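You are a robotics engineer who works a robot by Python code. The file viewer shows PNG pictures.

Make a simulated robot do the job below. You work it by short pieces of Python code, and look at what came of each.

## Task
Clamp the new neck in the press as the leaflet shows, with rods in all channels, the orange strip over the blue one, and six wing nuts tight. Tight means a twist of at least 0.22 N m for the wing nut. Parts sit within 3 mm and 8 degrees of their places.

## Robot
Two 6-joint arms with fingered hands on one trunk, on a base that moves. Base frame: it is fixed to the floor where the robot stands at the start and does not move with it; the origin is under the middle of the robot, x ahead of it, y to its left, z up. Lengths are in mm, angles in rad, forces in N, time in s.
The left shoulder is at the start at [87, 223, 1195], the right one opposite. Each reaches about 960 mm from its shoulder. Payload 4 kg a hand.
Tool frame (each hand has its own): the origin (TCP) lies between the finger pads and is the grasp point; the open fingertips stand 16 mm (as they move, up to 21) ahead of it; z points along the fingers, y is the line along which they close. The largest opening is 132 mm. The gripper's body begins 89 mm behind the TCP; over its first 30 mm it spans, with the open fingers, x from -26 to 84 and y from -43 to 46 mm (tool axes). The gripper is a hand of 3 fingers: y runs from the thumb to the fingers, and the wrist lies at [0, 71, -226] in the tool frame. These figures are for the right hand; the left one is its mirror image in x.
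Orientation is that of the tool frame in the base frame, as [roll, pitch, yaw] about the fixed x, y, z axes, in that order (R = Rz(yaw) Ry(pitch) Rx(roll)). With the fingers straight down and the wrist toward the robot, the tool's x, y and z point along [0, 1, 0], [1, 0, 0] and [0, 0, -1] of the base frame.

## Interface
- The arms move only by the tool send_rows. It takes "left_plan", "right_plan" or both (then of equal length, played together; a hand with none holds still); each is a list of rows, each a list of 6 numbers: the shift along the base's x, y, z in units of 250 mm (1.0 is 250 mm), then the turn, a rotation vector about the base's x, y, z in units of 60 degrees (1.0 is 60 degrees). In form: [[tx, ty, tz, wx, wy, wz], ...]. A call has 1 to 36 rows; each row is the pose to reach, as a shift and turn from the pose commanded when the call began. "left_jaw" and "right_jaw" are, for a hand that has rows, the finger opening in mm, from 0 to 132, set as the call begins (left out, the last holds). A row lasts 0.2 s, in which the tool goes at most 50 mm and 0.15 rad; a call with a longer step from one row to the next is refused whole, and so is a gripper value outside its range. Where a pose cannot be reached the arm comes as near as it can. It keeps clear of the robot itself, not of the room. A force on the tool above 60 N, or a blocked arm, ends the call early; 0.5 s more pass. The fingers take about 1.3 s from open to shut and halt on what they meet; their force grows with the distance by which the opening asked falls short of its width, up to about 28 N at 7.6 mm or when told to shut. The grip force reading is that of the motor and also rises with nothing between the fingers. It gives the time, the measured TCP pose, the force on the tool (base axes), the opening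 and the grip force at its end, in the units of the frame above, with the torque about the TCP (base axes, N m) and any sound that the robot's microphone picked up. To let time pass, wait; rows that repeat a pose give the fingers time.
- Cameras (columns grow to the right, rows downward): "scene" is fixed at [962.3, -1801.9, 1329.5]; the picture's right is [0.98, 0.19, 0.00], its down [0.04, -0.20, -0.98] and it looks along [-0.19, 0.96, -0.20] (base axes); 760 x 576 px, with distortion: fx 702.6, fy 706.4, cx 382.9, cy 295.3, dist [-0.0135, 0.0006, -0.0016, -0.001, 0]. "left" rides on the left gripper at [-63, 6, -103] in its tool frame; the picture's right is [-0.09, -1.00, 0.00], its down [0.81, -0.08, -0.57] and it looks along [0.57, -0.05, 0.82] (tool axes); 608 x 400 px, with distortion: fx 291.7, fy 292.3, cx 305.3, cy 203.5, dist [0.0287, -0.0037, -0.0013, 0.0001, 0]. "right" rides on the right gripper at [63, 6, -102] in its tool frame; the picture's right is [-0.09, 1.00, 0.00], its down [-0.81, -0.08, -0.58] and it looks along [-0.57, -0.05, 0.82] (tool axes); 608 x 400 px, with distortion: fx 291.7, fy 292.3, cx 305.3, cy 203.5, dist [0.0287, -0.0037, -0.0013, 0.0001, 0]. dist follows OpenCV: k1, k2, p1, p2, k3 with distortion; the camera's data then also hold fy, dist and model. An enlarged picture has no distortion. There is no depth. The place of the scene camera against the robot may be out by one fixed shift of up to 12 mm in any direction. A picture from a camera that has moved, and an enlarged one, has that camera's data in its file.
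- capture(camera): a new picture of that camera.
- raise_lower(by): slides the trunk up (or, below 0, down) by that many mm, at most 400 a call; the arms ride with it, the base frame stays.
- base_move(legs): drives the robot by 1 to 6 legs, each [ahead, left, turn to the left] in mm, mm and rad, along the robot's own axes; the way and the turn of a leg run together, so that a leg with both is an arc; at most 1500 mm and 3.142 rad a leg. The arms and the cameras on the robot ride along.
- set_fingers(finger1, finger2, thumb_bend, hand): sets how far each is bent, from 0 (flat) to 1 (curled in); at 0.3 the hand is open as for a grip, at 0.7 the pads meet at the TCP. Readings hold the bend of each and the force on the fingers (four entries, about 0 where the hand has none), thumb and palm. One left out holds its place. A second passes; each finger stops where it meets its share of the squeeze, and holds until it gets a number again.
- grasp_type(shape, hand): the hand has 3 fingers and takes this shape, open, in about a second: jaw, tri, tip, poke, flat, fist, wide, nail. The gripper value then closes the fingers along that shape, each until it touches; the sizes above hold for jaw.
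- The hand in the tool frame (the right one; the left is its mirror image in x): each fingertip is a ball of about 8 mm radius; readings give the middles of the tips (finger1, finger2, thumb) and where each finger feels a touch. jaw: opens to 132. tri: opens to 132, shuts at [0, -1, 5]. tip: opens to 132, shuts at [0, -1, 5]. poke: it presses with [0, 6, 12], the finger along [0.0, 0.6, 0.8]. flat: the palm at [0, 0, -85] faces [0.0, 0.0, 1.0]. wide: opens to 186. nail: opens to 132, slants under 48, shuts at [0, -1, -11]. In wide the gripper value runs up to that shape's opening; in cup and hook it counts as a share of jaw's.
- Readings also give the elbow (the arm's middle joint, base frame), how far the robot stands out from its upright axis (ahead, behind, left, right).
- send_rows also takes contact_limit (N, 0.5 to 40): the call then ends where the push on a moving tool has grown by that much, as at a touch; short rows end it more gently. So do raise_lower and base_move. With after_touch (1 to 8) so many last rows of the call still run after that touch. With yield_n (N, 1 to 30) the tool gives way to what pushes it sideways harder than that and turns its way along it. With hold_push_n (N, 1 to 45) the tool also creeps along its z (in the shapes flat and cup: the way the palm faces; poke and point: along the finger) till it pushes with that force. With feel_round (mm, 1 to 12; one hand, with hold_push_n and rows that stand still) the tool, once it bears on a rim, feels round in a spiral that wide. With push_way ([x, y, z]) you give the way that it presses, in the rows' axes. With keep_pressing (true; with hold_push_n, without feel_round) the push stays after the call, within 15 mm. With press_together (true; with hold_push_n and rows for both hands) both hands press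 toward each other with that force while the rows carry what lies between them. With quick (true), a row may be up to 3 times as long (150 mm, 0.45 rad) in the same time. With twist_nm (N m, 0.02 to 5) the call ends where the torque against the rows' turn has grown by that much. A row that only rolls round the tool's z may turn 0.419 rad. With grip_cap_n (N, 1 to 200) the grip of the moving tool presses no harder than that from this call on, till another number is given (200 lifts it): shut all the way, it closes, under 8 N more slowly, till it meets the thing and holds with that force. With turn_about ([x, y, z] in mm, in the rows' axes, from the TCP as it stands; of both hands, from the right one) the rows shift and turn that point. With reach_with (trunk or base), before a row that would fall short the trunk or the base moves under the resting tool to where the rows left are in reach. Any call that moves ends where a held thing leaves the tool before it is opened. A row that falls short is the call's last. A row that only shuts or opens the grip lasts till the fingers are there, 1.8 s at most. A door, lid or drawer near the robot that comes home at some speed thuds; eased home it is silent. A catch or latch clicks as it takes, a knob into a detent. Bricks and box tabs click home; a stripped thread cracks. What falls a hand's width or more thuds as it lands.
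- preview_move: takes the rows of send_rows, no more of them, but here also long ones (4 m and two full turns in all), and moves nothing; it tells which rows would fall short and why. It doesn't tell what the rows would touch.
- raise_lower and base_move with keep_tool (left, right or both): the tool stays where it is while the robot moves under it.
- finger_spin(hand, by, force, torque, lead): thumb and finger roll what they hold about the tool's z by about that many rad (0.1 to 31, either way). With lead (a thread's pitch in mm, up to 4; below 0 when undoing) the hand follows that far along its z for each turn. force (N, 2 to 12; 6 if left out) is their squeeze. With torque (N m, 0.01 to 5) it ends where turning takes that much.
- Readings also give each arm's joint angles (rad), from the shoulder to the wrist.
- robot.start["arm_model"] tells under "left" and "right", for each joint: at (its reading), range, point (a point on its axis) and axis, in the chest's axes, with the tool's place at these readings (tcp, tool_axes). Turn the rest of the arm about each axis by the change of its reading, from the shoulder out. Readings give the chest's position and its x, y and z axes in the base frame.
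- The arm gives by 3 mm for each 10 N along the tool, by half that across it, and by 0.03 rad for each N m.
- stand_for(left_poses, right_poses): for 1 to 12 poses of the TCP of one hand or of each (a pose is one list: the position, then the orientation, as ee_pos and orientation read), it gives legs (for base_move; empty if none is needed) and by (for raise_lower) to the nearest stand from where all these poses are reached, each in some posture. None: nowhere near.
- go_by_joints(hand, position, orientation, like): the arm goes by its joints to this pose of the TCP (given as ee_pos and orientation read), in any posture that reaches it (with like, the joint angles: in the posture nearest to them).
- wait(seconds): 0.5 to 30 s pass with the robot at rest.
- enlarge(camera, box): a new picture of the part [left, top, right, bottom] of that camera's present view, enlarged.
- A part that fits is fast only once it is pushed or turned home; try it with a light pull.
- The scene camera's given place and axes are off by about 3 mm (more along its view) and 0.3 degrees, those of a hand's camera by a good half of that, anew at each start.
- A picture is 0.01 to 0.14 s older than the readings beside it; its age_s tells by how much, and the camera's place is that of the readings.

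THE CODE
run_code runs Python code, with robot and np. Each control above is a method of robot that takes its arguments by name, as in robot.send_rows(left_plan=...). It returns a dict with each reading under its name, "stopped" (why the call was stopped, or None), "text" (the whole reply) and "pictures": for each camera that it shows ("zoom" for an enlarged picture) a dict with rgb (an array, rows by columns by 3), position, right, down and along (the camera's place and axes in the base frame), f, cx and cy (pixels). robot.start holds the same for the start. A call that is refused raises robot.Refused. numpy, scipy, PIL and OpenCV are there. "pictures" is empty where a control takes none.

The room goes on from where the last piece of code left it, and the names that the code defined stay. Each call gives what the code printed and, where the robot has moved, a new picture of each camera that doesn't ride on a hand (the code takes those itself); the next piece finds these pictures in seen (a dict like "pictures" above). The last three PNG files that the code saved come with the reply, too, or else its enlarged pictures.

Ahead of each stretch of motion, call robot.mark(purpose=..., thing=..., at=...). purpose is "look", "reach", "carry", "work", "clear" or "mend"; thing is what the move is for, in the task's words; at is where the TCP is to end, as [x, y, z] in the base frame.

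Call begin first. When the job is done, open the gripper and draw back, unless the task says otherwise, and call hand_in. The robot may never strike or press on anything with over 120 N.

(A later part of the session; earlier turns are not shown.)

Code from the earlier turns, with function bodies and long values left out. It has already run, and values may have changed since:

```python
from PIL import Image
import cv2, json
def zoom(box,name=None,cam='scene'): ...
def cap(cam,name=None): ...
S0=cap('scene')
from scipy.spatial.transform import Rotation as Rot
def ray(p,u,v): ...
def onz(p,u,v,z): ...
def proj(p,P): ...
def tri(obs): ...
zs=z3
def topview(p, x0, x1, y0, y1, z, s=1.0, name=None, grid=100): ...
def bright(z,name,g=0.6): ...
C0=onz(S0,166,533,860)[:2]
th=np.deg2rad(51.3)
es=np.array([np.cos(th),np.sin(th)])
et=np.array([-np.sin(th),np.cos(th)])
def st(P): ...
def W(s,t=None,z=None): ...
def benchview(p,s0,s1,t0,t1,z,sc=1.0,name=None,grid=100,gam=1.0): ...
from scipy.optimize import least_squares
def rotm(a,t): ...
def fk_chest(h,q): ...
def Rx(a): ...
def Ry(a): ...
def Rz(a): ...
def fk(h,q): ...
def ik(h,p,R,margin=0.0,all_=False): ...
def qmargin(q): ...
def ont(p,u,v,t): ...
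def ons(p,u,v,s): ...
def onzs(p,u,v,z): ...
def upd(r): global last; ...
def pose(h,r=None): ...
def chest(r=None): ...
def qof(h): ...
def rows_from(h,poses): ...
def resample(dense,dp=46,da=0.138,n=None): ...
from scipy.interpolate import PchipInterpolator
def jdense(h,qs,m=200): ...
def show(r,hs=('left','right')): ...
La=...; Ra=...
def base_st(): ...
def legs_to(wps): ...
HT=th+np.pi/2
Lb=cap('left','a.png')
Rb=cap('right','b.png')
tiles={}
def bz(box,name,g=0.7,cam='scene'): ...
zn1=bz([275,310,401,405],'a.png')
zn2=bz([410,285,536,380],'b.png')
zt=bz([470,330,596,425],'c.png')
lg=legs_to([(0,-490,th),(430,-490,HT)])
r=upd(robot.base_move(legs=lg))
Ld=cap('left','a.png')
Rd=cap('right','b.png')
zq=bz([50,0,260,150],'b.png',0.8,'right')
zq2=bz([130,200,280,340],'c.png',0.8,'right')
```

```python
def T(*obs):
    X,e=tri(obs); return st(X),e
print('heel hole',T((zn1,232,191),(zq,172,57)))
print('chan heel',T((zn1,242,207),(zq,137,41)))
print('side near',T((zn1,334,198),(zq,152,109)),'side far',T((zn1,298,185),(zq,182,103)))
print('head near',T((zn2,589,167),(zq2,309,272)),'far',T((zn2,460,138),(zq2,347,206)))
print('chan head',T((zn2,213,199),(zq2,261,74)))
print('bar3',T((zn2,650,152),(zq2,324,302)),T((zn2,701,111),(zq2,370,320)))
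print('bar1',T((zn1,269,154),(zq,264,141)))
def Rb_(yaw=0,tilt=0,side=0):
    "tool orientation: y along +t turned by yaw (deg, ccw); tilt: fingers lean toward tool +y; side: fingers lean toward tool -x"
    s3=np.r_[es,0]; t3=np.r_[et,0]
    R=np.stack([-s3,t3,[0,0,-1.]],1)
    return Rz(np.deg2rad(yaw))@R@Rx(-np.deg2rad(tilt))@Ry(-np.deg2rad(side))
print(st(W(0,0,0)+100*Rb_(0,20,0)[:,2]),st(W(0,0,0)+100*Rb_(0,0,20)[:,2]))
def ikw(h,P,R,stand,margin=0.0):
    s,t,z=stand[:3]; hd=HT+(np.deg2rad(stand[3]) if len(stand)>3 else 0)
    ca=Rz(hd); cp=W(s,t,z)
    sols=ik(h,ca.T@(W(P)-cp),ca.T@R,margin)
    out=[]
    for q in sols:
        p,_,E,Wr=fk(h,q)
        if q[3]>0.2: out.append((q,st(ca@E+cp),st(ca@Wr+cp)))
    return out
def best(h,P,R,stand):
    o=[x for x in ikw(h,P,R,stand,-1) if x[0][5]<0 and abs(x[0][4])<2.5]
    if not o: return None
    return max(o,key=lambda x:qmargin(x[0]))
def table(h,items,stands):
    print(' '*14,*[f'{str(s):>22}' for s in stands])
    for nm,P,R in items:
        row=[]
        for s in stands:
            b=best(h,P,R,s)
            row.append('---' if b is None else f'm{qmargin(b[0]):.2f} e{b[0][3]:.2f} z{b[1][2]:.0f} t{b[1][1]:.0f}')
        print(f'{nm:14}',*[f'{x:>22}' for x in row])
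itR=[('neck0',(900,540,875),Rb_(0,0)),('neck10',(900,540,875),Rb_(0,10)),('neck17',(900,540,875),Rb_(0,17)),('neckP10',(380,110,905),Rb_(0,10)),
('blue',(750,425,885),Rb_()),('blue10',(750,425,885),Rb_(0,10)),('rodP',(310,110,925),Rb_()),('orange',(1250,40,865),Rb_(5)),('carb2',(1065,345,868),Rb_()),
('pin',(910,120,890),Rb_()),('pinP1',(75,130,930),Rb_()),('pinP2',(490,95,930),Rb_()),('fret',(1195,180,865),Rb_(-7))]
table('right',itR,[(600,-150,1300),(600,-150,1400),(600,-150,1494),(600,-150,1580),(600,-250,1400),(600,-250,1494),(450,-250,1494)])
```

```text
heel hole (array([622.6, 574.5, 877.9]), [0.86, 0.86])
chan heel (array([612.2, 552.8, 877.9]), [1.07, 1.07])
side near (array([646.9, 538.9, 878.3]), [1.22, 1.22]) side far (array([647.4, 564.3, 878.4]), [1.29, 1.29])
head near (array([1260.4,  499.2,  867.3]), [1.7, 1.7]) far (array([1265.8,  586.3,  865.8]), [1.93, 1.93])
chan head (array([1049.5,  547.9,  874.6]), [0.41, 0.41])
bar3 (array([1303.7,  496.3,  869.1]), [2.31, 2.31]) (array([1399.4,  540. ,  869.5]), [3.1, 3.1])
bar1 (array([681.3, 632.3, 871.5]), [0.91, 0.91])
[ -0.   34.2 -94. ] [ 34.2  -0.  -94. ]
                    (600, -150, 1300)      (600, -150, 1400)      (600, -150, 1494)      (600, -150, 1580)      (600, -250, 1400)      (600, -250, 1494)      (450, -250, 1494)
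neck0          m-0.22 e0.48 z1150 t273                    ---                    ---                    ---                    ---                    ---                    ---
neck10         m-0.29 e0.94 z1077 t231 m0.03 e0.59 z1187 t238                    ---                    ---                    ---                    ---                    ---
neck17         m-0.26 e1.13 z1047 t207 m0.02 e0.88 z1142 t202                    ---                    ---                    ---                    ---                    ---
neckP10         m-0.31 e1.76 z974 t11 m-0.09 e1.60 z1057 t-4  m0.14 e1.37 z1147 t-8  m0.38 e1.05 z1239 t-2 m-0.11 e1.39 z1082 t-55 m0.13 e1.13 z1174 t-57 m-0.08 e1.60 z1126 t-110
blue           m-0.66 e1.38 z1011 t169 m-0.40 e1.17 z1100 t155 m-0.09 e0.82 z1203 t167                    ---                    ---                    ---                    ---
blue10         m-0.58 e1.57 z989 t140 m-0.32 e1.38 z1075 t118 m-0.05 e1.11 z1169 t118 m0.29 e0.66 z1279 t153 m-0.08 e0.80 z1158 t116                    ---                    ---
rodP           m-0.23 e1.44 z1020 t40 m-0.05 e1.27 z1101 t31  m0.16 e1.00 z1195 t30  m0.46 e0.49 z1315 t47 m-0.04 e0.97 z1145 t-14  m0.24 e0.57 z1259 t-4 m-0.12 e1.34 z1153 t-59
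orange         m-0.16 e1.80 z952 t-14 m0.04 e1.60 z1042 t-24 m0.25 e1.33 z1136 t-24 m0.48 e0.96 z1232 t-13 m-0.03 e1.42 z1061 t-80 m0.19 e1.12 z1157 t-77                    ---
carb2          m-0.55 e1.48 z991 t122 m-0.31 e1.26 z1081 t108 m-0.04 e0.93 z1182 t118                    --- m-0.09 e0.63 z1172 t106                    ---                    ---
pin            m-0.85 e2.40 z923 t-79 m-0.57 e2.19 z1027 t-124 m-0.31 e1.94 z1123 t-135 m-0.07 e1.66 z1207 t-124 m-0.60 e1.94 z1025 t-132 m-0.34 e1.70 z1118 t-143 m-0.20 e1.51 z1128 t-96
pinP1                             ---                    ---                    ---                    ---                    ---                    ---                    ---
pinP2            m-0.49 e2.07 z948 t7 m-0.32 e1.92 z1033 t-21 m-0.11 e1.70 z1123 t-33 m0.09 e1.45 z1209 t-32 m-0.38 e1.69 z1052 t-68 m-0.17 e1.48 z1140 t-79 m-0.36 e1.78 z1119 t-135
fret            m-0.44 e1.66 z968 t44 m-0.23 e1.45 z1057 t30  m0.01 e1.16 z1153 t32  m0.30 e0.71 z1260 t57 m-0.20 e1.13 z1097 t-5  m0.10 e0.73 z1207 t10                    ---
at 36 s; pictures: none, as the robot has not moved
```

```python
itR=[('neck0',(920,548,868),Rb_(0,0)),('neck5',(920,548,868),Rb_(0,5)),('neck5+40',(920,548,908),Rb_(0,5)),('neckP5',(380,110,900),Rb_(0,5)),('neckP5+120',(380,110,1020),Rb_(0,5)),
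('blue',(750,425,880),Rb_()),('blue+30',(750,425,910),Rb_()),('rodP',(310,110,920),Rb_()),('rodP+40',(310,110,960),Rb_()),('rodP+100',(310,110,1020),Rb_()),('orange',(1250,45,860),Rb_(5)),('carb2',(1065,355,862),Rb_()),
('pin',(910,120,885),Rb_(-60)),('pinP1',(80,130,930),Rb_(30)),('pinP2',(490,95,930),Rb_(0)),('fret',(1195,185,860),Rb_(-7)),('carb1',(470,230,862),Rb_()),('cork',(265,320,875),Rb_(5)),('caul',(255,470,885),Rb_(0,5))]
table('right',itR,[(570,-80,1450),(570,-80,1494),(570,-80,1540),(570,-80,1580),(570,-130,1450),(570,-130,1540),(570,-130,1580)])
```

```text
(570, -80, 1450)       (570, -80, 1494)       (570, -80, 1540)       (570, -80, 1580)      (570, -130, 1450)      (570, -130, 1540)      (570, -130, 1580)
neck0                             ---                    ---                    ---                    ---                    ---                    ---                    ---
neck5          m0.04 e0.61 z1204 t279                    ---                    ---                    ---                    ---                    ---                    ---
neck5+40       m-0.12 e0.82 z1190 t266 m0.06 e0.58 z1251 t281                    ---                    ---                    ---                    ---                    ---
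neckP5          m0.03 e1.64 z1087 t36  m0.13 e1.52 z1130 t35  m0.24 e1.38 z1177 t36  m0.35 e1.23 z1220 t39  m-0.02 e1.57 z1093 t5   m0.21 e1.30 z1184 t5  m0.32 e1.14 z1227 t10
neckP5+120     m-0.23 e1.88 z1098 t48 m-0.14 e1.80 z1136 t42 m-0.04 e1.71 z1178 t38  m0.05 e1.61 z1217 t36 m-0.27 e1.81 z1105 t19  m-0.08 e1.64 z1185 t7   m0.01 e1.54 z1223 t4
blue           m-0.37 e1.36 z1106 t153 m-0.24 e1.22 z1152 t156 m-0.08 e1.03 z1203 t167 m0.07 e0.82 z1253 t186 m-0.29 e1.12 z1134 t154 m0.04 e0.70 z1244 t182                    ---
blue+30        m-0.45 e1.44 z1107 t154 m-0.33 e1.32 z1150 t153 m-0.19 e1.16 z1199 t159 m-0.05 e0.99 z1245 t171 m-0.38 e1.22 z1133 t153 m-0.09 e0.88 z1233 t167 m0.09 e0.62 z1290 t189
rodP            m0.05 e1.40 z1115 t60  m0.15 e1.27 z1158 t60  m0.26 e1.12 z1207 t61  m0.37 e0.94 z1254 t66  m0.02 e1.31 z1125 t32  m0.24 e1.01 z1220 t35  m0.36 e0.81 z1270 t42
rodP+40        m-0.03 e1.49 z1118 t62  m0.06 e1.39 z1159 t60  m0.16 e1.26 z1204 t60  m0.26 e1.12 z1247 t61 m-0.06 e1.41 z1128 t34  m0.13 e1.16 z1216 t32  m0.24 e1.01 z1260 t35
rodP+100       m-0.14 e1.60 z1126 t67 m-0.06 e1.52 z1163 t63  m0.03 e1.42 z1205 t60  m0.12 e1.32 z1244 t59 m-0.18 e1.52 z1136 t40 m-0.00 e1.34 z1216 t32  m0.09 e1.23 z1255 t32
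orange          m0.26 e1.43 z1094 t30  m0.36 e1.29 z1139 t31  m0.48 e1.10 z1189 t34  m0.55 e0.89 z1238 t38  m0.21 e1.37 z1099 t-3   m0.44 e1.03 z1197 t3  m0.56 e0.80 z1248 t11
carb2          m-0.18 e1.27 z1110 t137 m-0.05 e1.11 z1157 t142 m0.10 e0.90 z1212 t156 m0.28 e0.62 z1270 t180 m-0.13 e1.05 z1136 t130 m0.23 e0.54 z1259 t167                    ---
pin            m-0.42 e2.13 z1088 t-70 m-0.29 e2.00 z1132 t-70 m-0.17 e1.86 z1176 t-67 m-0.05 e1.72 z1214 t-60 m-0.41 e2.06 z1079 t-103 m-0.16 e1.79 z1169 t-101 m-0.05 e1.65 z1207 t-94
pinP1                             ---                    ---                    ---                    ---                    ---                    ---                    ---
pinP2           m-0.15 e2.00 z1073 t4  m-0.06 e1.89 z1117 t1  m0.05 e1.76 z1163 t-0   m0.14 e1.63 z1203 t1 m-0.22 e1.92 z1075 t-29 m-0.02 e1.68 z1164 t-35 m0.08 e1.56 z1204 t-33
fret           m-0.04 e1.36 z1101 t74  m0.08 e1.21 z1147 t76  m0.21 e1.01 z1199 t84  m0.35 e0.78 z1250 t96 m-0.05 e1.23 z1114 t51  m0.22 e0.85 z1218 t66  m0.41 e0.52 z1281 t86
carb1          m-0.12 e1.53 z1086 t66 m-0.01 e1.39 z1131 t67  m0.12 e1.22 z1179 t74  m0.24 e1.03 z1225 t85 m-0.13 e1.39 z1097 t47  m0.12 e1.06 z1194 t59  m0.26 e0.84 z1244 t75
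cork                              ---                    ---                    ---                    ---                    ---                    ---                    ---
caul                              ---                    ---                    ---                    ---                    ---                    ---                    ---
at 36 s; pictures: none, as the robot has not moved
```

```python
def table2(h,items,stands):
    print(' '*12,*[f'{str(s):>40}' for s in stands])
    for nm,P,R in items:
        row=[]
        for s in stands:
            o=[x for x in ikw(h,P,R,s,0.0)]
            row.append(' | '.join(f'{q[4]:.1f},{q[5]:.1f},{q[6]:.2f} e{q[3]:.1f}' for q,E,Wr in o) or '---')
        print(f'{nm:12}',*[f'{x:>40}' for x in row])
itB=[('neck0',(920,548,868),Rb_(180)),('neckP',(380,110,900),Rb_(180)),('neckP+120',(380,110,1020),Rb_(180)),
('blue',(750,425,880),Rb_(180)),('rodP',(310,110,920),Rb_(180)),('rodP+100',(310,110,1020),Rb_(180)),('orange',(1250,45,860),Rb_(185)),('carb2',(1065,355,862),Rb_(180)),
('pin',(910,120,885),Rb_(180)),('pinP1',(80,130,930),Rb_(180)),('pinP2',(490,95,930),Rb_(180)),('fret',(1195,185,860),Rb_(173)),('carb1',(470,230,862),Rb_(180)),('cork',(265,320,875),Rb_(185)),('caul',(255,470,885),Rb_(180))]
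table2('right',itB,[(570,-110,1450),(570,-150,1400),(400,-250,1450)])
table2('left',itB,[(570,-110,1450),(400,-250,1450),(300,-300,1450)])
```

```text
(570, -110, 1450)                        (570, -150, 1400)                        (400, -250, 1450)
neck0                              0.2,-0.9,2.83 e1.2                       0.2,-1.0,2.87 e1.2                                      ---
neckP        -0.7,-1.6,-1.85 e1.7 | 2.5,1.6,1.29 e1.7 -0.7,-1.7,-2.01 e1.8 | 2.5,1.7,1.13 e1.8 -0.5,-1.4,-2.30 e2.0 | 2.6,1.4,0.84 e2.0
neckP+120    -0.7,-1.9,-2.08 e2.0 | 2.4,1.9,1.06 e2.0 -0.7,-2.0,-2.23 e2.0 | 2.4,2.0,0.91 e2.0 -0.5,-1.7,-2.48 e2.2 | 2.6,1.7,0.66 e2.2
blue                                              ---                                      ---                       0.2,-0.9,2.84 e1.2
rodP         -0.7,-1.7,-1.83 e1.5 | 2.4,1.7,1.31 e1.5 -0.7,-1.7,-1.97 e1.6 | 2.5,1.7,1.17 e1.6 -0.6,-1.5,-2.23 e1.9 | 2.6,1.5,0.91 e1.9
rodP+100     -0.7,-1.9,-2.01 e1.7 | 2.4,1.9,1.13 e1.7 -0.7,-1.9,-2.15 e1.8 | 2.4,1.9,1.00 e1.8 -0.6,-1.7,-2.39 e2.1 | 2.6,1.7,0.76 e2.1
orange       0.7,-1.7,1.57 e1.4 | -2.4,1.7,-1.57 e1.4 0.7,-1.7,1.73 e1.6 | -2.4,1.7,-1.41 e1.6                                      ---
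carb2        0.5,-1.2,2.36 e1.6 | -2.7,1.2,-0.78 e1.6 0.4,-1.3,2.47 e1.6 | -2.7,1.3,-0.67 e1.6                                      ---
pin          0.6,-1.2,2.08 e2.3 | -2.5,1.2,-1.06 e2.3 0.5,-1.3,2.36 e2.4 | -2.7,1.3,-0.78 e2.4 0.6,-1.4,2.22 e1.8 | -2.6,1.4,-0.92 e1.8
pinP1                                             ---                                      --- -0.6,-1.4,-1.94 e1.1 | 2.5,1.4,1.20 e1.1
pinP2        -0.7,-1.7,-1.93 e2.1 | 2.4,1.7,1.21 e2.1 -0.7,-1.8,-2.12 e2.2 | 2.5,1.8,1.02 e2.2 -0.4,-1.3,-2.55 e2.3 | 2.8,1.3,0.59 e2.3
fret         0.6,-1.4,2.02 e1.6 | -2.5,1.4,-1.12 e1.6 0.6,-1.4,2.17 e1.7 | -2.6,1.4,-0.97 e1.7                                      ---
carb1        -0.6,-1.4,-2.09 e1.7 | 2.5,1.4,1.06 e1.7 -0.6,-1.4,-2.23 e1.8 | 2.6,1.4,0.91 e1.8 -0.3,-1.1,-2.66 e1.8 | 2.8,1.1,0.48 e1.8
cork         -0.6,-1.1,-1.97 e0.8 | 2.5,1.1,1.17 e0.8 -0.6,-1.2,-2.09 e0.9 | 2.6,1.2,1.05 e0.9 -0.4,-1.0,-2.41 e1.1 | 2.7,1.0,0.73 e1.1
caul                                              ---                                      ---                                      ---
                                    (570, -110, 1450)                        (400, -250, 1450)                        (300, -300, 1450)
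neck0                                             ---                                      ---                                      ---
neckP        -0.3,-0.9,-2.58 e2.4 | 2.8,0.9,0.56 e2.4 -0.5,-1.3,-2.38 e2.1 | 2.7,1.3,0.77 e2.1 -0.5,-1.4,-2.29 e1.8 | 2.6,1.4,0.85 e1.8
neckP+120                                         --- -0.5,-1.7,-2.55 e2.3 | 2.7,1.7,0.59 e2.3 -0.5,-1.7,-2.46 e2.0 | 2.6,1.7,0.68 e2.0
blue         -0.5,-1.1,-2.21 e1.1 | 2.6,1.1,0.93 e1.1                                      ---                                      ---
rodP         0.4,-1.0,2.53 e2.5 | -2.8,1.0,-0.61 e2.5 -0.4,-1.3,-2.58 e2.2 | 2.8,1.3,0.56 e2.2 -0.5,-1.4,-2.44 e2.0 | 2.7,1.4,0.70 e2.0
rodP+100                                          --- -0.3,-1.6,-2.70 e2.4 | 2.8,1.6,0.45 e2.4 -0.4,-1.6,-2.57 e2.2 | 2.7,1.6,0.57 e2.2
orange                                            ---                                      ---                                      ---
carb2                                             ---                                      ---                                      ---
pin          -0.7,-1.5,-1.68 e1.0 | 2.4,1.5,1.46 e1.0                                      ---                                      ---
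pinP1        0.7,-1.6,2.03 e2.2 | -2.5,1.6,-1.11 e2.2                       0.3,-1.2,2.74 e2.2                                      ---
pinP2        -0.6,-1.5,-1.98 e2.4 | 2.5,1.5,1.16 e2.4 -0.6,-1.5,-2.22 e1.9 | 2.6,1.5,0.92 e1.9 -0.6,-1.5,-2.16 e1.6 | 2.6,1.5,0.98 e1.6
fret                                              ---                                      ---                                      ---
carb1        -0.4,-1.1,-2.49 e2.1 | 2.7,1.1,0.65 e2.1 -0.5,-1.2,-2.35 e1.5 | 2.7,1.2,0.80 e1.5 -0.5,-1.1,-2.20 e1.1 | 2.6,1.1,0.95 e1.1
cork                               0.1,-1.1,2.94 e2.0                     -0.2,-1.1,-2.80 e1.6 -0.3,-1.0,-2.58 e1.3 | 2.8,1.0,0.56 e1.3
caul                               0.2,-1.1,2.90 e1.6                     -0.1,-0.9,-2.96 e1.0                                      ---
at 36 s; pictures: none, as the robot has not moved
```

```python
def ikc(h,P,R,qref=None,margin=-1,cpca=None):
    cp,ca=cpca or chest()
    qref=qof(h) if qref is None else qref
    sols=[q for q in ik(h,ca.T@(P-cp),ca.T@R,margin,all_=True) if q[3]>0.2]
    if not sols: return None
    outs=[]
    for q in sols:
        q=q.copy()
        for i in (4,6): q[i]+=2*np.pi*np.round((qref[i]-q[i])/(2*np.pi))
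        outs.append(q)
    return min(outs,key=lambda q:np.abs(q-qref).sum())
def check(h,poses,verbose=True):
    q=qof(h); cp,ca=chest(); ms=[]; ez=[]; dq=0
    for i,(p,R) in enumerate(poses):
        q2=ikc(h,p,R,q)
        if q2 is None: print('  row',i,'out of reach',st(p)); ms.append(-9); continue
        dq=max(dq,np.abs(q2-q).max()); q=q2; ms.append(qmargin(q)); ez.append((ca@fk(h,q)[2]+cp)[2])
    if verbose: print(f'  {h}: {len(poses)} rows, min margin {min(ms):.2f} at {int(np.argmin(ms))}, max dq {dq:.2f}, elbow z>= {min(ez) if ez else 0:.0f}, end q',np.round(q,2).tolist())
    return min(ms),q
def cdense(h,keys,m=300,start=None):
    "keys: list of (world pos, R); smooth path from the present pose"
    ks=[start or pose(h)]+list(keys); P=np.array([k[0] for k in ks]); R0=ks[0][1]
    V=[np.zeros(3)]
    for k in ks[1:]:
        v=Rot.from_matrix(k[1]@R0.T).as_rotvec(); a=np.linalg.norm(v)
        if a>1e-6 and np.linalg.norm(v*(a-2*np.pi)/a-V[-1])<np.linalg.norm(v-V[-1]): v=v*(a-2*np.pi)/a
        V.append(v)
    V=np.array(V)
    d=np.r_[0,np.cumsum(np.maximum(np.maximum(np.linalg.norm(np.diff(P,axis=0),axis=1),200*np.linalg.norm(np.diff(V,axis=0),axis=1)),1e-3))]
    x=np.linspace(0,d[-1],m); Ps=st(P)
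    PP=PchipInterpolator(d,Ps)(x); VV=PchipInterpolator(d,V)(x)
    return [(W(p),Rot.from_rotvec(v).as_matrix()@R0) for p,v in zip(PP,VV)]
def timed(dense,dp=45,da=0.135,ease=True,n=None):
    c=[0]
    for (p,R),(p2,R2) in zip(dense[:-1],dense[1:]):
        c.append(c[-1]+max(np.linalg.norm(p2-p)/dp,Rot.from_matrix(R2@R.T).magnitude()/da,1e-9))
    c=np.array(c); L=c[-1]
    N=n or max(1,int(np.ceil(L+(1.5 if ease and L>1 else 0))))
    w=np.ones(N)
    if ease and N>=4: w[0]=0.6; w[-1]=0.3; w[-2]=0.7
    xs=np.cumsum(w)/w.sum()*L; out=[]
    for x in xs:
        i=min(np.searchsorted(c,x,side='right')-1,len(c)-2); f=min(1,(x-c[i])/(c[i+1]-c[i]))
        (p,R),(p2,R2)=dense[i],dense[i+1]
        out.append((p+f*(p2-p),Rot.from_rotvec(f*Rot.from_matrix(R2@R.T).as_rotvec()).as_matrix()@R))
    return out
def send(plans,**kw):
    n=max(len(v) for v in plans.values())
    a={h+'_plan':rows_from(h,list(v)+[v[-1]]*(n-len(v))) for h,v in plans.items()}
    r=upd(robot.send_rows(**a,**kw)); show(r,tuple(plans)); return r
def prev(plans):
    n=max(len(v) for v in plans.values())
    a={h+'_plan':rows_from(h,list(v)+[v[-1]]*(n-len(v))) for h,v in plans.items()}
    t=robot.preview_move(**a)['text']; ok='every row is in reach' in t
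    print(t.split('\n')[0] if ok else t); return ok
def mark(purpose,thing,at): robot.mark(purpose=purpose,thing=thing,at=[round(float(x),1) for x in at])
b,hd=base_st(); A=np.array([570,-75]); dA=np.r_[A-b,0]
qL=ikc('left',W(np.array([-20,110,1090])-dA),Rb_(180),np.array([1.2,0,0,2,0.7,-1.6,2])); print(qL.round(2).tolist())
qR=ikc('right',W(np.array([900,548,1040])-dA),Rb_(0,38)); print(qR.round(2).tolist())
dL,QL=jdense('left',[qL]); dR,QR=jdense('right',[qR])
pL=timed(dL); pR=timed(dR,n=len(pL))
check('left',pL);check('right',pR); print([st(p).round().tolist() for p,R in pL[::3]]); prev({'left':pL,'right':pR})
```

```text
[1.5, 0.13, 0.0, 2.13, 0.8, -2.04, 2.11]
[0.21, 0.31, 0.0, 1.72, -0.01, -2.05, -0.22]
  left: 26 rows, min margin -0.03 at 25, max dq 0.09, elbow z>= 1126, end q [1.5, 0.13, 0.0, 2.14, 0.8, -2.03, 2.11]
  right: 26 rows, min margin -0.05 at 25, max dq 0.02, elbow z>= 1148, end q [0.2, 0.31, 0.0, 1.71, -0.01, -2.06, -0.22]
[[220.0, 182.0, 1305.0], [103.0, 163.0, 1276.0], [-1.0, 120.0, 1244.0], [-86.0, 57.0, 1210.0], [-149.0, -20.0, 1178.0], [-187.0, -103.0, 1148.0], [-202.0, -185.0, 1122.0], [-197.0, -260.0, 1102.0], [-179.0, -318.0, 1091.0]]
left hand would fall short: row 24, 25, 26 (row 24: joint 5 at its end (1 is at the shoulder); short by 24.0 mm and 0.122 rad; the last pose is in reach with the trunk moved by 50.0 mm; with reach_with the robot looks for a place from which the rows are in reach)
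right hand would fall short: row 23, 24, 25, 26 (row 23: joint 5 at its end (1 is at the shoulder); short by 9.0 mm and 0.035 rad; the last pose is in reach with the trunk moved by 50.0 mm; with reach_with the robot looks for a place from which the rows are in reach)
left fingertips at the last pose, as now bent (base frame): [[722.0, -1447.0, 1088.0], [737.0, -1429.0, 1088.0], [646.0, -1371.0, 1090.0]]
right fingertips at the last pose, as now bent (base frame): [[879.0, -398.0, 1072.0], [894.0, -380.0, 1072.0], [952.0, -441.0, 1008.0]]
at 36 s; pictures: scene
```

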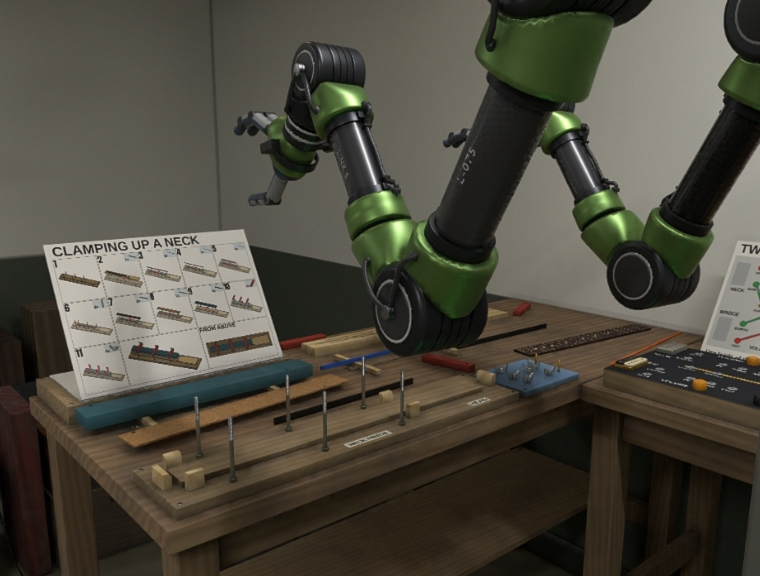

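```python
qL=ikc('left',W(np.array([-30,110,1030])-dA),Rb_(180),np.array([1.2,0,0,2,0.7,-1.6,2])); print(qL.round(2).tolist())
qR=ikc('right',W(np.array([900,552,1030])-dA),Rb_(0,42)); print(qR.round(2).tolist())
dL,QL=jdense('left',[qL]); dR,QR=jdense('right',[qR])
pL=timed(dL); pR=timed(dR,n=len(pL))
check('left',pL);check('right',pR)
if prev({'left':pL,'right':pR}):
    mark('reach','neck',W(920,548,868))
    send({'left':pL,'right':pR},left_jaw=132,right_jaw=90)
    Re=cap('right','a.png'); Le=cap('left','b.png')
```

```text
[1.5, 0.08, 0.0, 2.0, 0.75, -1.9, 1.97]
[0.21, 0.27, 0.0, 1.72, 0.01, -1.95, -0.22]
  left: 26 rows, min margin 0.10 at 1, max dq 0.08, elbow z>= 1122, end q [1.5, 0.08, 0.0, 2.01, 0.74, -1.9, 1.97]
  right: 26 rows, min margin 0.05 at 25, max dq 0.02, elbow z>= 1142, end q [0.21, 0.27, 0.0, 1.72, 0.01, -1.96, -0.22]
every row is in reach
t 42.9 stopped: None base [1196.4, -1061.6, 2.453] chest [1197.2, -1059.8, 1494.1]
  left st [-181.7 -326.7 1032.7] ori [3.138, 0.007, 0.895] F [0.7, 0.1, 0.1] T [-0.02, 0.04, -0.02] w 130.5 gf 0.1 q [1.508, 0.065, 0.0, 2.026, 0.745, -1.913, 1.969]
  right st [ 743.6  111.2 1035.1] ori [2.409, 0.002, -2.247] F [-0.2, -0.2, 0.6] T [-0.01, 0.0, -0.01] w 88.4 gf 0.0 q [0.223, 0.255, 0.0, 1.749, 0.009, -1.97, -0.232]
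at 43 s; pictures: scene, a.png, b.png
```

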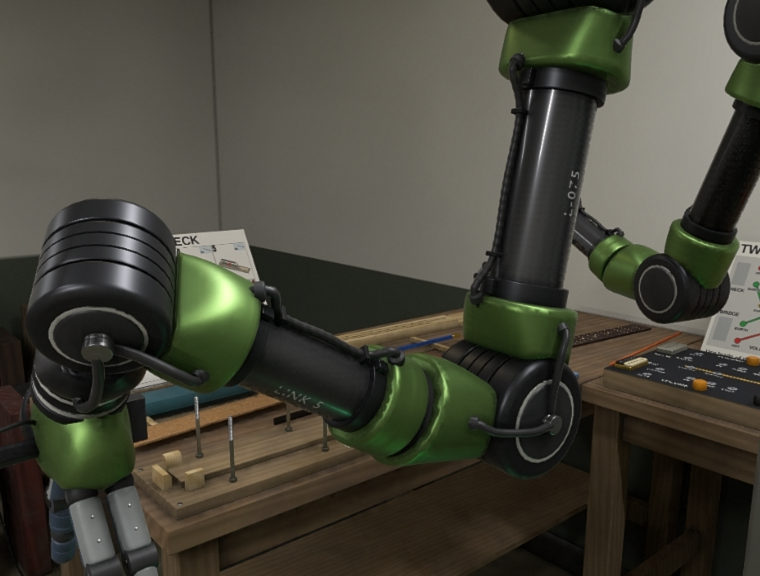

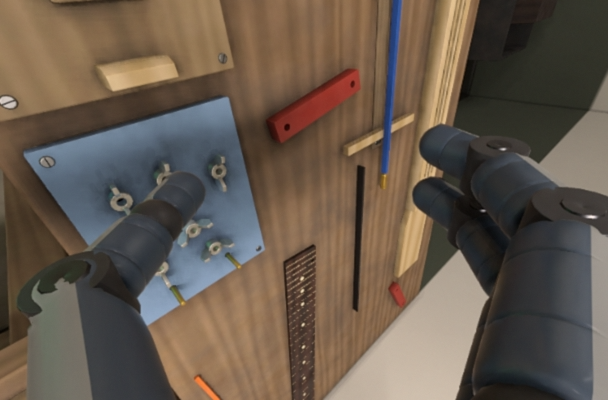

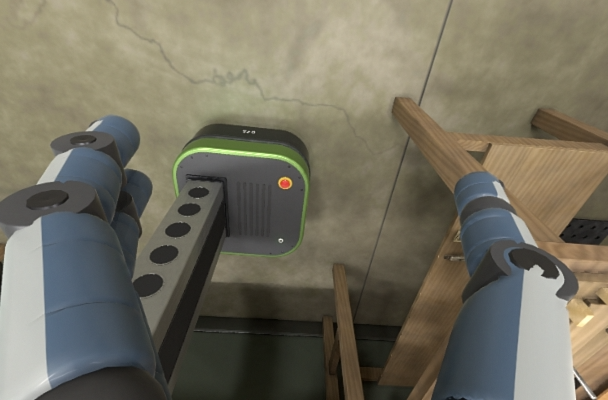

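```python
import time
def snap(cam,n=3):
    t0=time.time(); out=[]
    w,hh=608/n,400/n
    for i in range(n):
        for j in range(n):
            out.append(zoom([int(i*w),int(j*hh),int(min(608,(i+1)*w+1)),int(min(400,(j+1)*hh+1))],cam=cam))
    print('snap',round(time.time()-t0,1),'s'); return out
def mosaic(zs,s0,s1,t0,t1,z,sc,name=None,grid=20,gam=0.75):
    ss=np.arange(s0,s1,sc); ts=np.arange(t1,t0,-sc); S,Tt=np.meshgrid(ss,ts)
    P=np.stack([C0[0]+S*es[0]+Tt*et[0],C0[1]+S*es[1]+Tt*et[1],np.full(S.shape,z)],-1).reshape(-1,3)
    im=np.zeros(S.shape+(3,),np.uint8); bestd=np.full(S.shape,-1.0)
    for p in zs:
        uv=proj(p,P).astype(np.float32); uv[(P-p['position'])@p['along']<=1]=-10
        u=uv[:,0].reshape(S.shape); v=uv[:,1].reshape(S.shape); H,Wd=p['rgb'].shape[:2]
        d=np.minimum(np.minimum(u,Wd-1-u),np.minimum(v,H-1-v)); m=(d>bestd)&(d>=0)
        if m.any(): im[m]=cv2.remap(p['rgb'],u,v,cv2.INTER_CUBIC)[m]; bestd[m]=d[m]
    im=np.ascontiguousarray((255*(im/255.)**gam).astype(np.uint8))
    if grid:
        for x in range(int(np.ceil(s0/grid)*grid),int(s1),grid):
            c=int(round((x-s0)/sc)); cv2.line(im,(c,0),(c,8),(255,255,0),1); cv2.putText(im,str(x),(c-12,20),0,0.35,(255,255,0))
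        for y in range(int(np.ceil(t0/grid)*grid),int(t1),grid):
            c=int(round((t1-y)/sc)); cv2.line(im,(0,c),(8,c),(255,255,0),1); cv2.putText(im,str(y),(10,c+4),0,0.35,(255,255,0))
    if name: Image.fromarray(im).save(name)
    return im
SRe=snap('right')
benchview(Le,-100,1300,-900,400,250,2,'a.png',grid=100,gam=0.8)
print('wiring leg foot',onzs(Le,338,264,0),'bench leg foot',onzs(Le,403,97,0), 'col front',[ons(Le,213,255,s) for s in (300,320,340)])
mosaic(SRe,650,1450,0,640,856,1,'b.png',grid=50);
```

```text
snap 3.9 s
wiring leg foot [925.4 -46.3   0. ] bench leg foot [20.7 57.5  0. ] col front [array([ 300. , -516.9,  605. ]), array([ 320. , -523.6,  585.5]), array([ 340. , -530.4,  566. ])]
at 43 s; pictures: a.png, b.png
```

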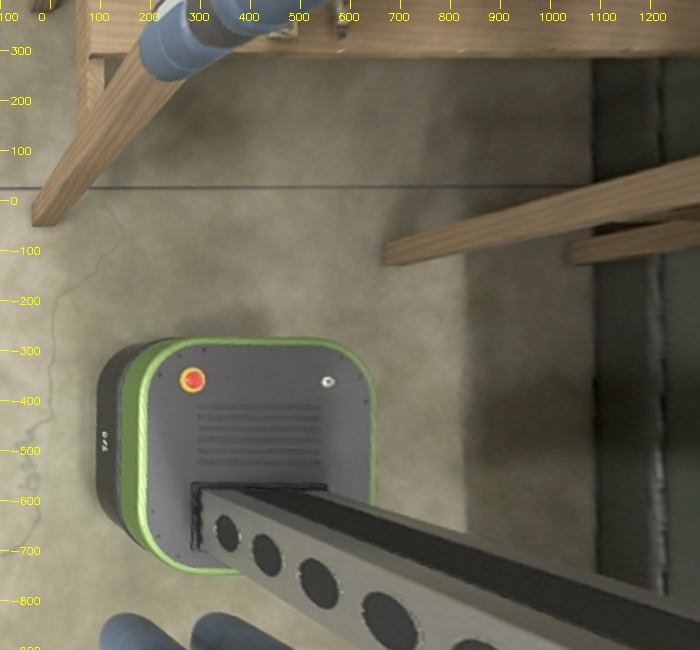

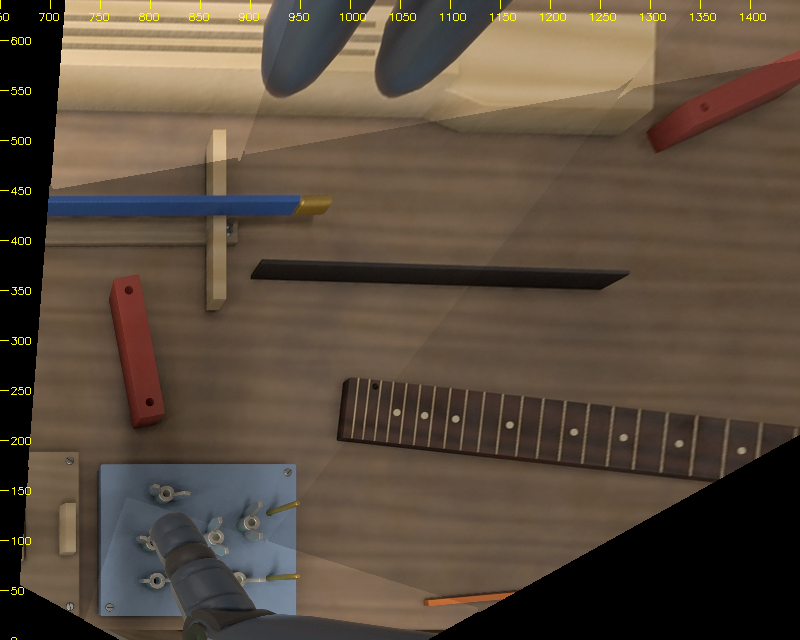

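```python
lg=legs_to([(585,-65,HT)]); print(lg)
r=upd(robot.base_move(legs=lg)); show(r); print(base_st(),HT)
Rf=cap('right','a.png'); Lf=cap('left','b.png')
SRf=snap('right'); SLf=snap('left')
```

```text
[[445.1854437032771, -168.80338727187367, 0.013150233067987571]]
t 46.0 stopped: None base [963.0, -654.6, 2.463] chest [962.2, -656.2, 1493.3]
  left st [ -14.8  103.8 1033.7] ori [3.139, 0.005, 0.901] F [-0.2, -0.2, 0.0] T [0.0, -0.02, 0.02] w 130.5 gf 0.1 q [1.51, 0.065, 0.0, 2.028, 0.745, -1.916, 1.969]
  right st [ 906.3  550.2 1035.6] ori [2.405, 0.001, -2.237] F [0.5, 0.7, 0.8] T [0.0, 0.01, 0.03] w 88.4 gf 0.1 q [0.223, 0.255, 0.0, 1.752, 0.009, -1.972, -0.232]
(array([585. , -72.4]), 2.463) 2.4661502330679874
snap 3.4 s
snap 3.5 s
at 46 s; pictures: scene, a.png, b.png
```

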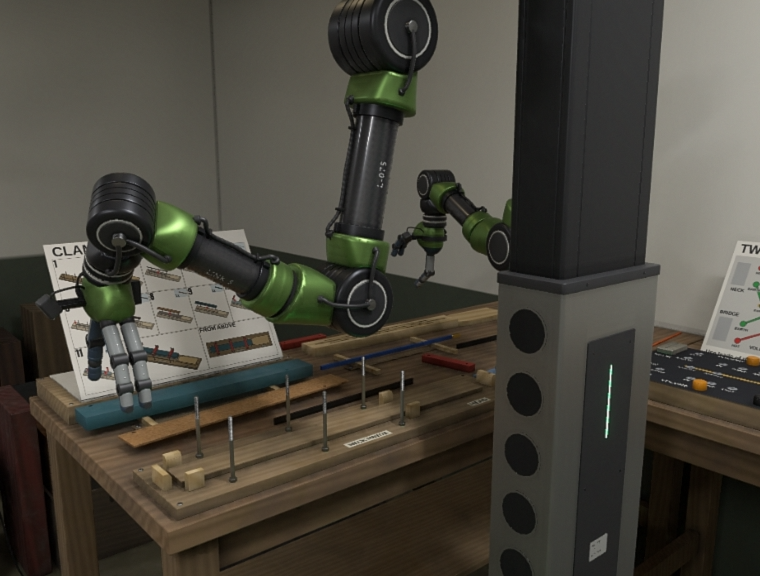

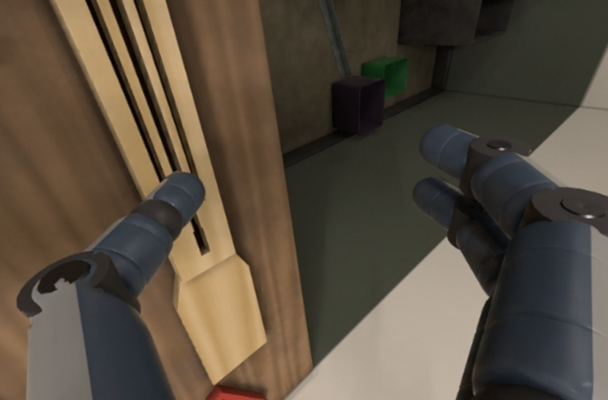

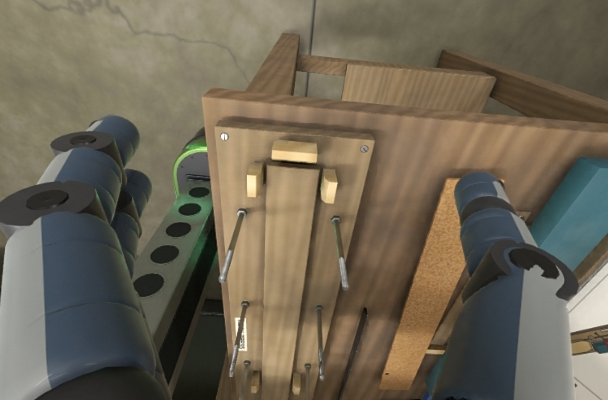

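```python
zl1=bz([205,110,385,230],'a.png',0.8,'left')
zl2=bz([200,260,400,400],'b.png',0.8,'left')
zs1=bz([125,410,251,505],'c.png',0.7)
```

```text
at 46 s; pictures: a.png, b.png, c.png
```

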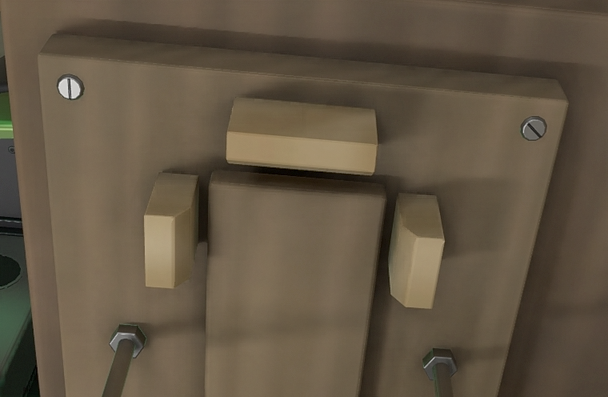

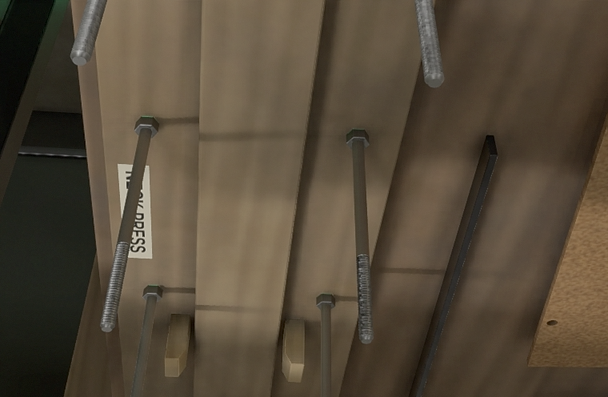

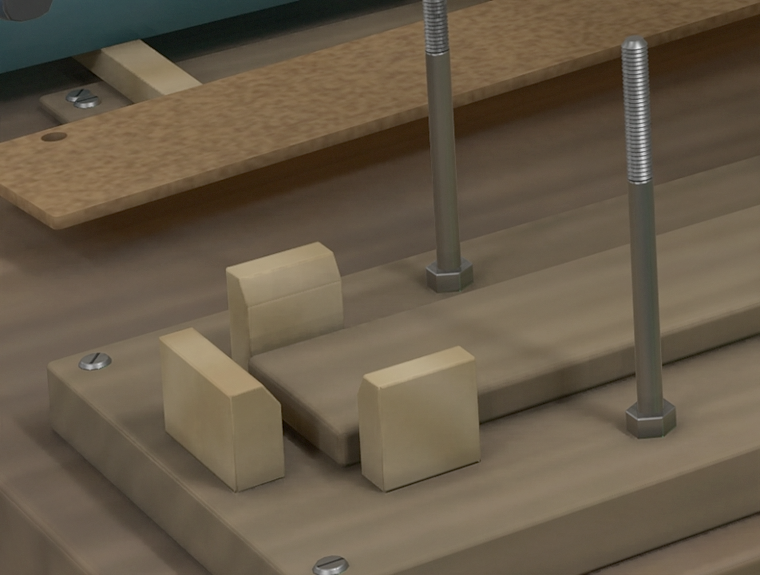

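```python
VW={}   # name -> dict(cam, imgs)
def addview(n,cam,imgs): VW[n]=dict(cam=cam,imgs=list(imgs))
addview('S','scene',[S0,zs,zn1,zn2,zt,zs1]+list(tiles.values()))
addview('Re','right',[Re]+SRe); addview('Rf','right',[Rf]+SRf); addview('Lf','left',[Lf,zl1,zl2]+SLf)
addview('Rd','right',[Rd,zq,zq2]); addview('Rb','right',[Rb]); addview('Ra','right',[Ra]); addview('Lb','left',[Lb]); addview('La','left',[La]); addview('Ld','left',[Ld])
CORR={'scene':np.zeros(6),'left':np.zeros(6),'right':np.zeros(6)}; VCOR={}
def cc(p,cam,vn=None,corr=None,vc=None):
    "picture with corrected camera pose"
    c=(CORR[cam] if corr is None else corr)+(VCOR.get(vn,0) if vc is None else vc)
    R=np.stack([p['right'],p['down'],p['along']],1); U,_,Vt=np.linalg.svd(R); R=U@Vt
    q=dict(p); q['position']=p['position']+R@c[:3]; R=R@Rot.from_rotvec(c[3:]).as_matrix()
    q['right'],q['down'],q['along']=R.T; return q
def vimgs(vn): return [cc(p,VW[vn]['cam'],vn) for p in VW[vn]['imgs']]
def normxy(p,u,v):
    o,d=ray(p,u,v); R=np.stack([p['right'],p['down'],p['along']],1); x=np.linalg.solve(R,d); return x[:2]/x[2]
OBS={}; LM={}
def ob(lm,vn,p,u,v,sig=None):
    OBS[(lm,vn)]=(normxy(p,u,v),sig or max(0.8/p['f'],0.0002))
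def vpose(vn,corr=None,vc=None):
    q=cc(VW[vn]['imgs'][0],VW[vn]['cam'],vn,corr,vc); return q['position'],np.stack([q['right'],q['down'],q['along']],1)
def trilm(lm,only=None):
    A=np.zeros((3,3));b=np.zeros(3);n=0
    for (l,vn),(xy,sg) in OBS.items():
        if l==lm and (only is None or vn in only):
            o,R=vpose(vn); d=R@np.r_[xy,1]; d/=np.linalg.norm(d); M=np.eye(3)-np.outer(d,d); A+=M;b+=M@o;n+=1
    return np.linalg.solve(A,b) if n>1 else None
for a in [('sHN','Lf',zl1,70,87),('sHN','S',zs1,331,565),('sHF','Lf',zl1,534,128),('sHF','S',zs1,95,361),
 ('B1N','Lf',zl2,80,58),('B1N','S',zs1,634,40),('B1F','Lf',zl2,434,79),('B1F','S',zs,448,119),('B2N','Lf',zl2,107,326),('B2N','S',S0,324,418),
 ('B2F','Lf',zl2,366,337),('B2F','S',zn1,74,392),('corkB','Lf',zl2,552,323),('corkB','S',zn1,298,459),
 ('sTN','Re',Re,8,102),('sTN','S',zt,258,371),('sTF','Re',Re,223,58),('sTF','S',zn2,318,543),
 ('trN','Re',Re,47,162),('trN','S',zt,333,359),('trF','Re',Re,258,248),('trF','S',zt,341,180),
 ('b2N','Re',Re,286,127),('b2N','S',zn2,347,473),('b2F','Re',Re,353,84),('b2F','S',zn2,114,422),
 ('b3N','Rd',zq2,324,302),('b3N','S',zn2,650,152),('b3F','Rd',zq2,370,320),('b3F','S',zn2,701,111),('b1R','Rd',zq,264,141),('b1R','S',zn1,269,154),
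 ('nkA','Rd',zq,172,57),('nkA','S',zn1,232,191),('corkA','S',zs1,54,136)]:
    ob(*a)
for l in sorted({k[0] for k in OBS}):
    X=trilm(l)
    if X is not None: LM[l]=X; print(l,st(X))
LM['corkA']=onz(zs1,54,136,st(LM['corkB'])[2])
PATCH=[]
def bestimg(vn,X,rad=0):
    bst=None
    for p0,p in zip(VW[vn]['imgs'],vimgs(vn)):
        if (X-p['position'])@p['along']<10: continue
        uv=proj(p,X); H,Wd=p['rgb'].shape[:2]; d=min(uv[0],Wd-1-uv[0],uv[1],H-1-uv[1])
        x=X-p['position']
        if np.hypot(x@p['right'],x@p['down'])/(x@p['along'])>1.5: continue
        if d>3:
            need=rad*p['f']/((X-p['position'])@p['along'])*0.6
            sc=p['f']*(min(1,d/max(need,1e-6)))**2+d*1e-3
            if bst is None or sc>bst[0]: bst=(sc,p0,p,uv)
    return bst
def patches(items,name,rad=8,px=150,cols=7,gam=0.7):
    global PATCH
    PATCH=[]; ims=[]
    for it in items:
        lm,vn=it[:2]; X=LM[lm] if len(it)<3 else it[2]
        b=bestimg(vn,X,rad)
        if b is None: continue
        _,p0,p,uv=b; k=rad*p['f']/((X-p['position'])@p['along'])/(px/2)
        M=np.array([[k,0,uv[0]-k*(px//2)],[0,k,uv[1]-k*(px//2)]])
        im=cv2.warpAffine(p['rgb'],M,(px,px),flags=cv2.INTER_CUBIC|cv2.WARP_INVERSE_MAP)
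        im=np.ascontiguousarray((255*(im/255.)**gam).astype(np.uint8)); c=px//2
        for a,b_ in ((2,7),(-7,-2)):
            cv2.line(im,(c+a,c),(c+b_,c),(255,0,0),1); cv2.line(im,(c,c+a),(c,c+b_),(255,0,0),1)
        cv2.putText(im,f'{len(PATCH)} {lm} {vn}',(2,11),0,0.4,(0,255,0)); im[0]=0; im[:,0]=0
        PATCH.append((lm,vn,p0,M)); ims.append(im)
    while len(ims)%cols: ims.append(np.zeros((px,px,3),np.uint8))
    Image.fromarray(np.vstack([np.hstack(ims[i:i+cols]) for i in range(0,len(ims),cols)])).save(name)
    global PGRID; PGRID=(px,cols)
def click(pts):
    "pts: pixel positions in the sheet of patches"
    px,cols=PGRID
    for u,v in pts:
        i=int(v//px)*cols+int(u//px); lm,vn,p0,M=PATCH[i]; uv=M@np.array([u%px,v%px,1]); ob(lm,vn,p0,uv[0],uv[1])
patches([(l,v) for l in LM for v in ('S','Re','Lf','Rd','Rf')],'a.png',cols=7)
```

```text
B1F [120.2 151.4 970.2]
B1N [120.3  46.6 970.8]
B2F [280.8 152.  970.2]
B2N [282.7  43.3 948.6]
b1R [681.3 632.2 871.6]
b2F [773.5 330.2 871.2]
b2N [792.6 225.7 870.4]
b3F [1399.3  539.9  869.6]
b3N [1303.6  496.2  869.2]
corkB [458.  297.8 874. ]
nkA [622.6 574.5 878. ]
sHF [ 33.4 164.9 874.6]
sHN [ 33.7  31.8 875.2]
sTF [717.4 169.9 873.6]
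sTN [716.7  34.8 873.9]
trF [922.6 162.5 868.6]
trN [754.7  34.  869.7]
at 46 s; pictures: a.png
```

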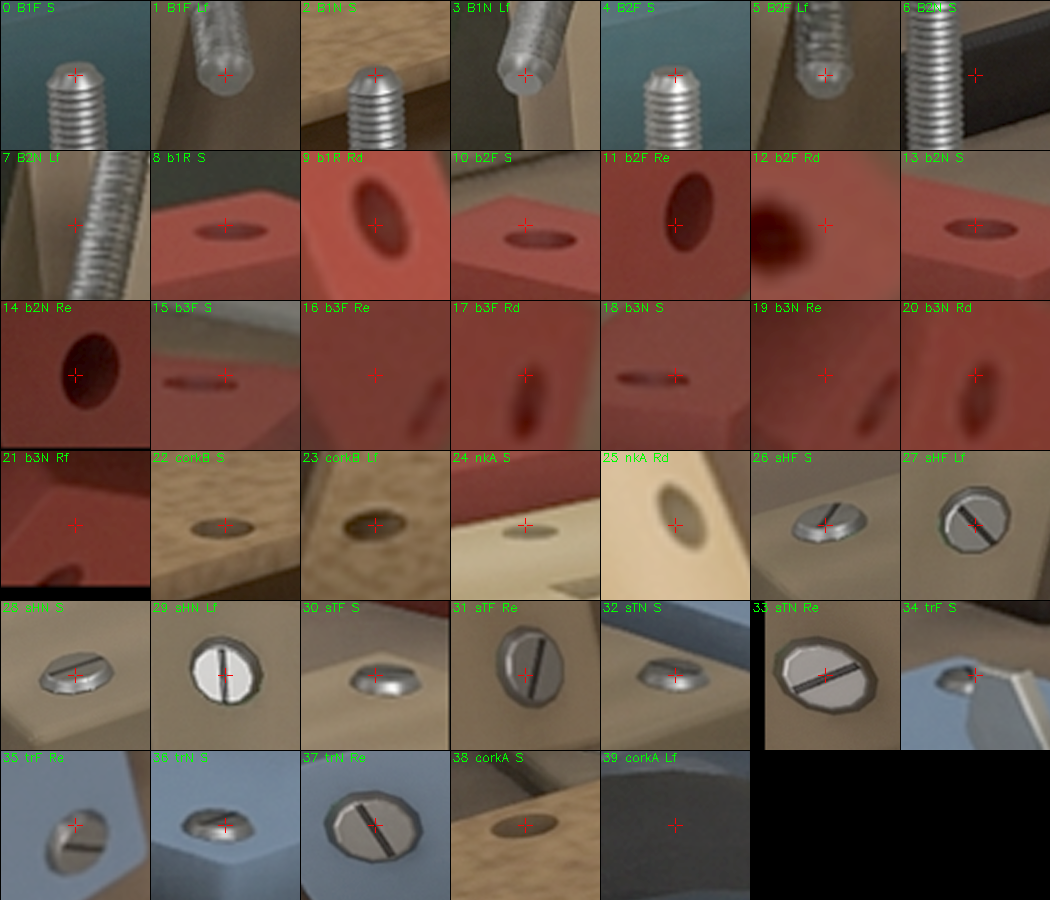

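```python
click([(76,68),(224,78),(376,72),(526,77),(673,72),(825,81),(231,232),(381,219),(541,240),(689,212),(981,229),(90,371),(200,385),(428,406),(527,402),(653,380),(877,404),(979,402),(222,528),(374,525),(530,532),(682,517),(829,516),(975,525),(76,667),(223,676),(387,674),(536,668),(674,668),(826,678),(84,848),(219,820),(376,830),(524,825)])
ob('B2N','S',zn1,297,489); ob('B3F','S',zn1,532,285); OBS.pop(('trF','S'))
def ba(verbose=True,vp=0.5,vr=0.0012):
    lms=sorted({l for l,v in OBS if sum(1 for k in OBS if k[0]==l)>1}); vns=sorted({v for l,v in OBS if l in lms and VW[v]['cam']!='scene'})
    cams=['scene','left','right']
    x0=np.concatenate([CORR[c] for c in cams]+[VCOR.get(v,np.zeros(6)) for v in vns]+[trilm(l) for l in lms])
    ob_=[(l,v,xy,sg) for (l,v),(xy,sg) in OBS.items() if l in lms]; allv=sorted({o[1] for o in ob_})
    base={v:vpose(v,np.zeros(6),np.zeros(6)) for v in allv}
    def un(x):
        return {c:x[6*i:6*i+6] for i,c in enumerate(cams)},{v:x[18+6*i:24+6*i] for i,v in enumerate(vns)},{l:x[18+6*len(vns)+3*i:][:3] for i,l in enumerate(lms)}
    def res(x,det=False):
        C,V,L=un(x); r=[]; ps={}
        for v in allv:
            c=C[VW[v]['cam']]+V.get(v,0); o,R=base[v]; ps[v]=(o+R@c[:3],R@Rot.from_rotvec(c[3:]).as_matrix())
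        dd=[]
        for l,v,xy,sg in ob_:
            o,R=ps[v]; X=R.T@(L[l]-o); e=X[:2]/X[2]-xy; r+=list(e/np.hypot(sg,0.06/X[2])); dd.append((l,v,e*X[2]))
        if det: return dd
        r+=list(C['scene']/[8,8,8,.005,.005,.005])
        for c in cams[1:]: r+=list(C[c]/[1.5,1.5,2,.003,.003,.003])
        for v in vns: r+=list(V[v]/[vp,vp,vp,vr,vr,vr])
        return np.array(r)
    xs=np.concatenate([np.tile([1,1,1,.002,.002,.002],3+len(vns)),np.ones(3*len(lms))])
    so=least_squares(res,x0,x_scale=xs,loss='soft_l1',f_scale=3)
    C,V,L=un(so.x); CORR.update(C); VCOR.update(V); LM.update(L)
    if verbose:
        for c in cams: print(c,CORR[c][:3].round(2).tolist(),(CORR[c][3:]*1000).round(1).tolist())
        for v in vns: print('  ',v,V[v][:3].round(2).tolist(),(V[v][3:]*1000).round(1).tolist())
        print('big residuals',[(l,v,e.round(2).tolist()) for l,v,e in res(so.x,True) if np.linalg.norm(e)>0.3], 'cost',round(so.cost,1))
    return lms
def plm(ls=None):
    for l in (ls or sorted(LM)): print(l,st(LM[l]).round(2).tolist(),end='; ')
    print()
ba(); plm()
for l,P in dict(B3F=(441,152,970),B3N=(441,47,970)).items(): LM[l]=W(P)
patches([(l,v) for l in ['B1N','B1F','B2N','B2F','B3N','B3F','sHN','sHF','sTN','sTF','trN','trF','b2N','b2F','b3N','b3F','corkA'] for v in ('Rb','Ra','Lb','La','Ld')]+[('B2N','S'),('B3N','S'),('B3F','S'),('B2N','Lf'),('B3N','Lf'),('B3F','Lf')],'a.png',rad=12)
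```

```text
scene [-3.1, -1.44, -0.68] [1.6, 1.5, -3.2]
left [0.14, 0.72, -1.23] [-1.6, -0.3, 1.2]
right [-1.22, -0.43, 1.14] [1.5, 0.1, 0.0]
   Lf [0.02, 0.08, -0.08] [-0.3, -0.1, 0.2]
   Rd [0.0, -0.1, 0.0] [0.4, -0.1, 0.3]
   Re [-0.13, 0.05, 0.07] [-0.1, 0.1, -0.3]
big residuals [] cost 2.3
B1F [119.14, 150.85, 973.66]; B1N [119.5, 46.95, 973.63]; B2F [279.17, 151.43, 973.85]; B2N [279.02, 47.33, 973.98]; b1R [679.12, 628.01, 875.83]; b2F [770.01, 324.54, 876.01]; b2N [789.23, 222.1, 876.09]; b3F [1382.18, 529.6, 878.95]; b3N [1289.02, 487.19, 878.51]; corkA [79.96, 310.68, 874.0]; corkB [456.09, 296.38, 877.84]; nkA [621.04, 571.43, 881.77]; sHF [33.25, 164.71, 877.89]; sHN [33.39, 32.19, 878.33]; sTF [715.82, 167.38, 879.1]; sTN [716.05, 35.02, 879.33]; trF [922.63, 162.5, 868.57]; trN [753.12, 34.18, 875.24];
at 46 s; pictures: a.png
```

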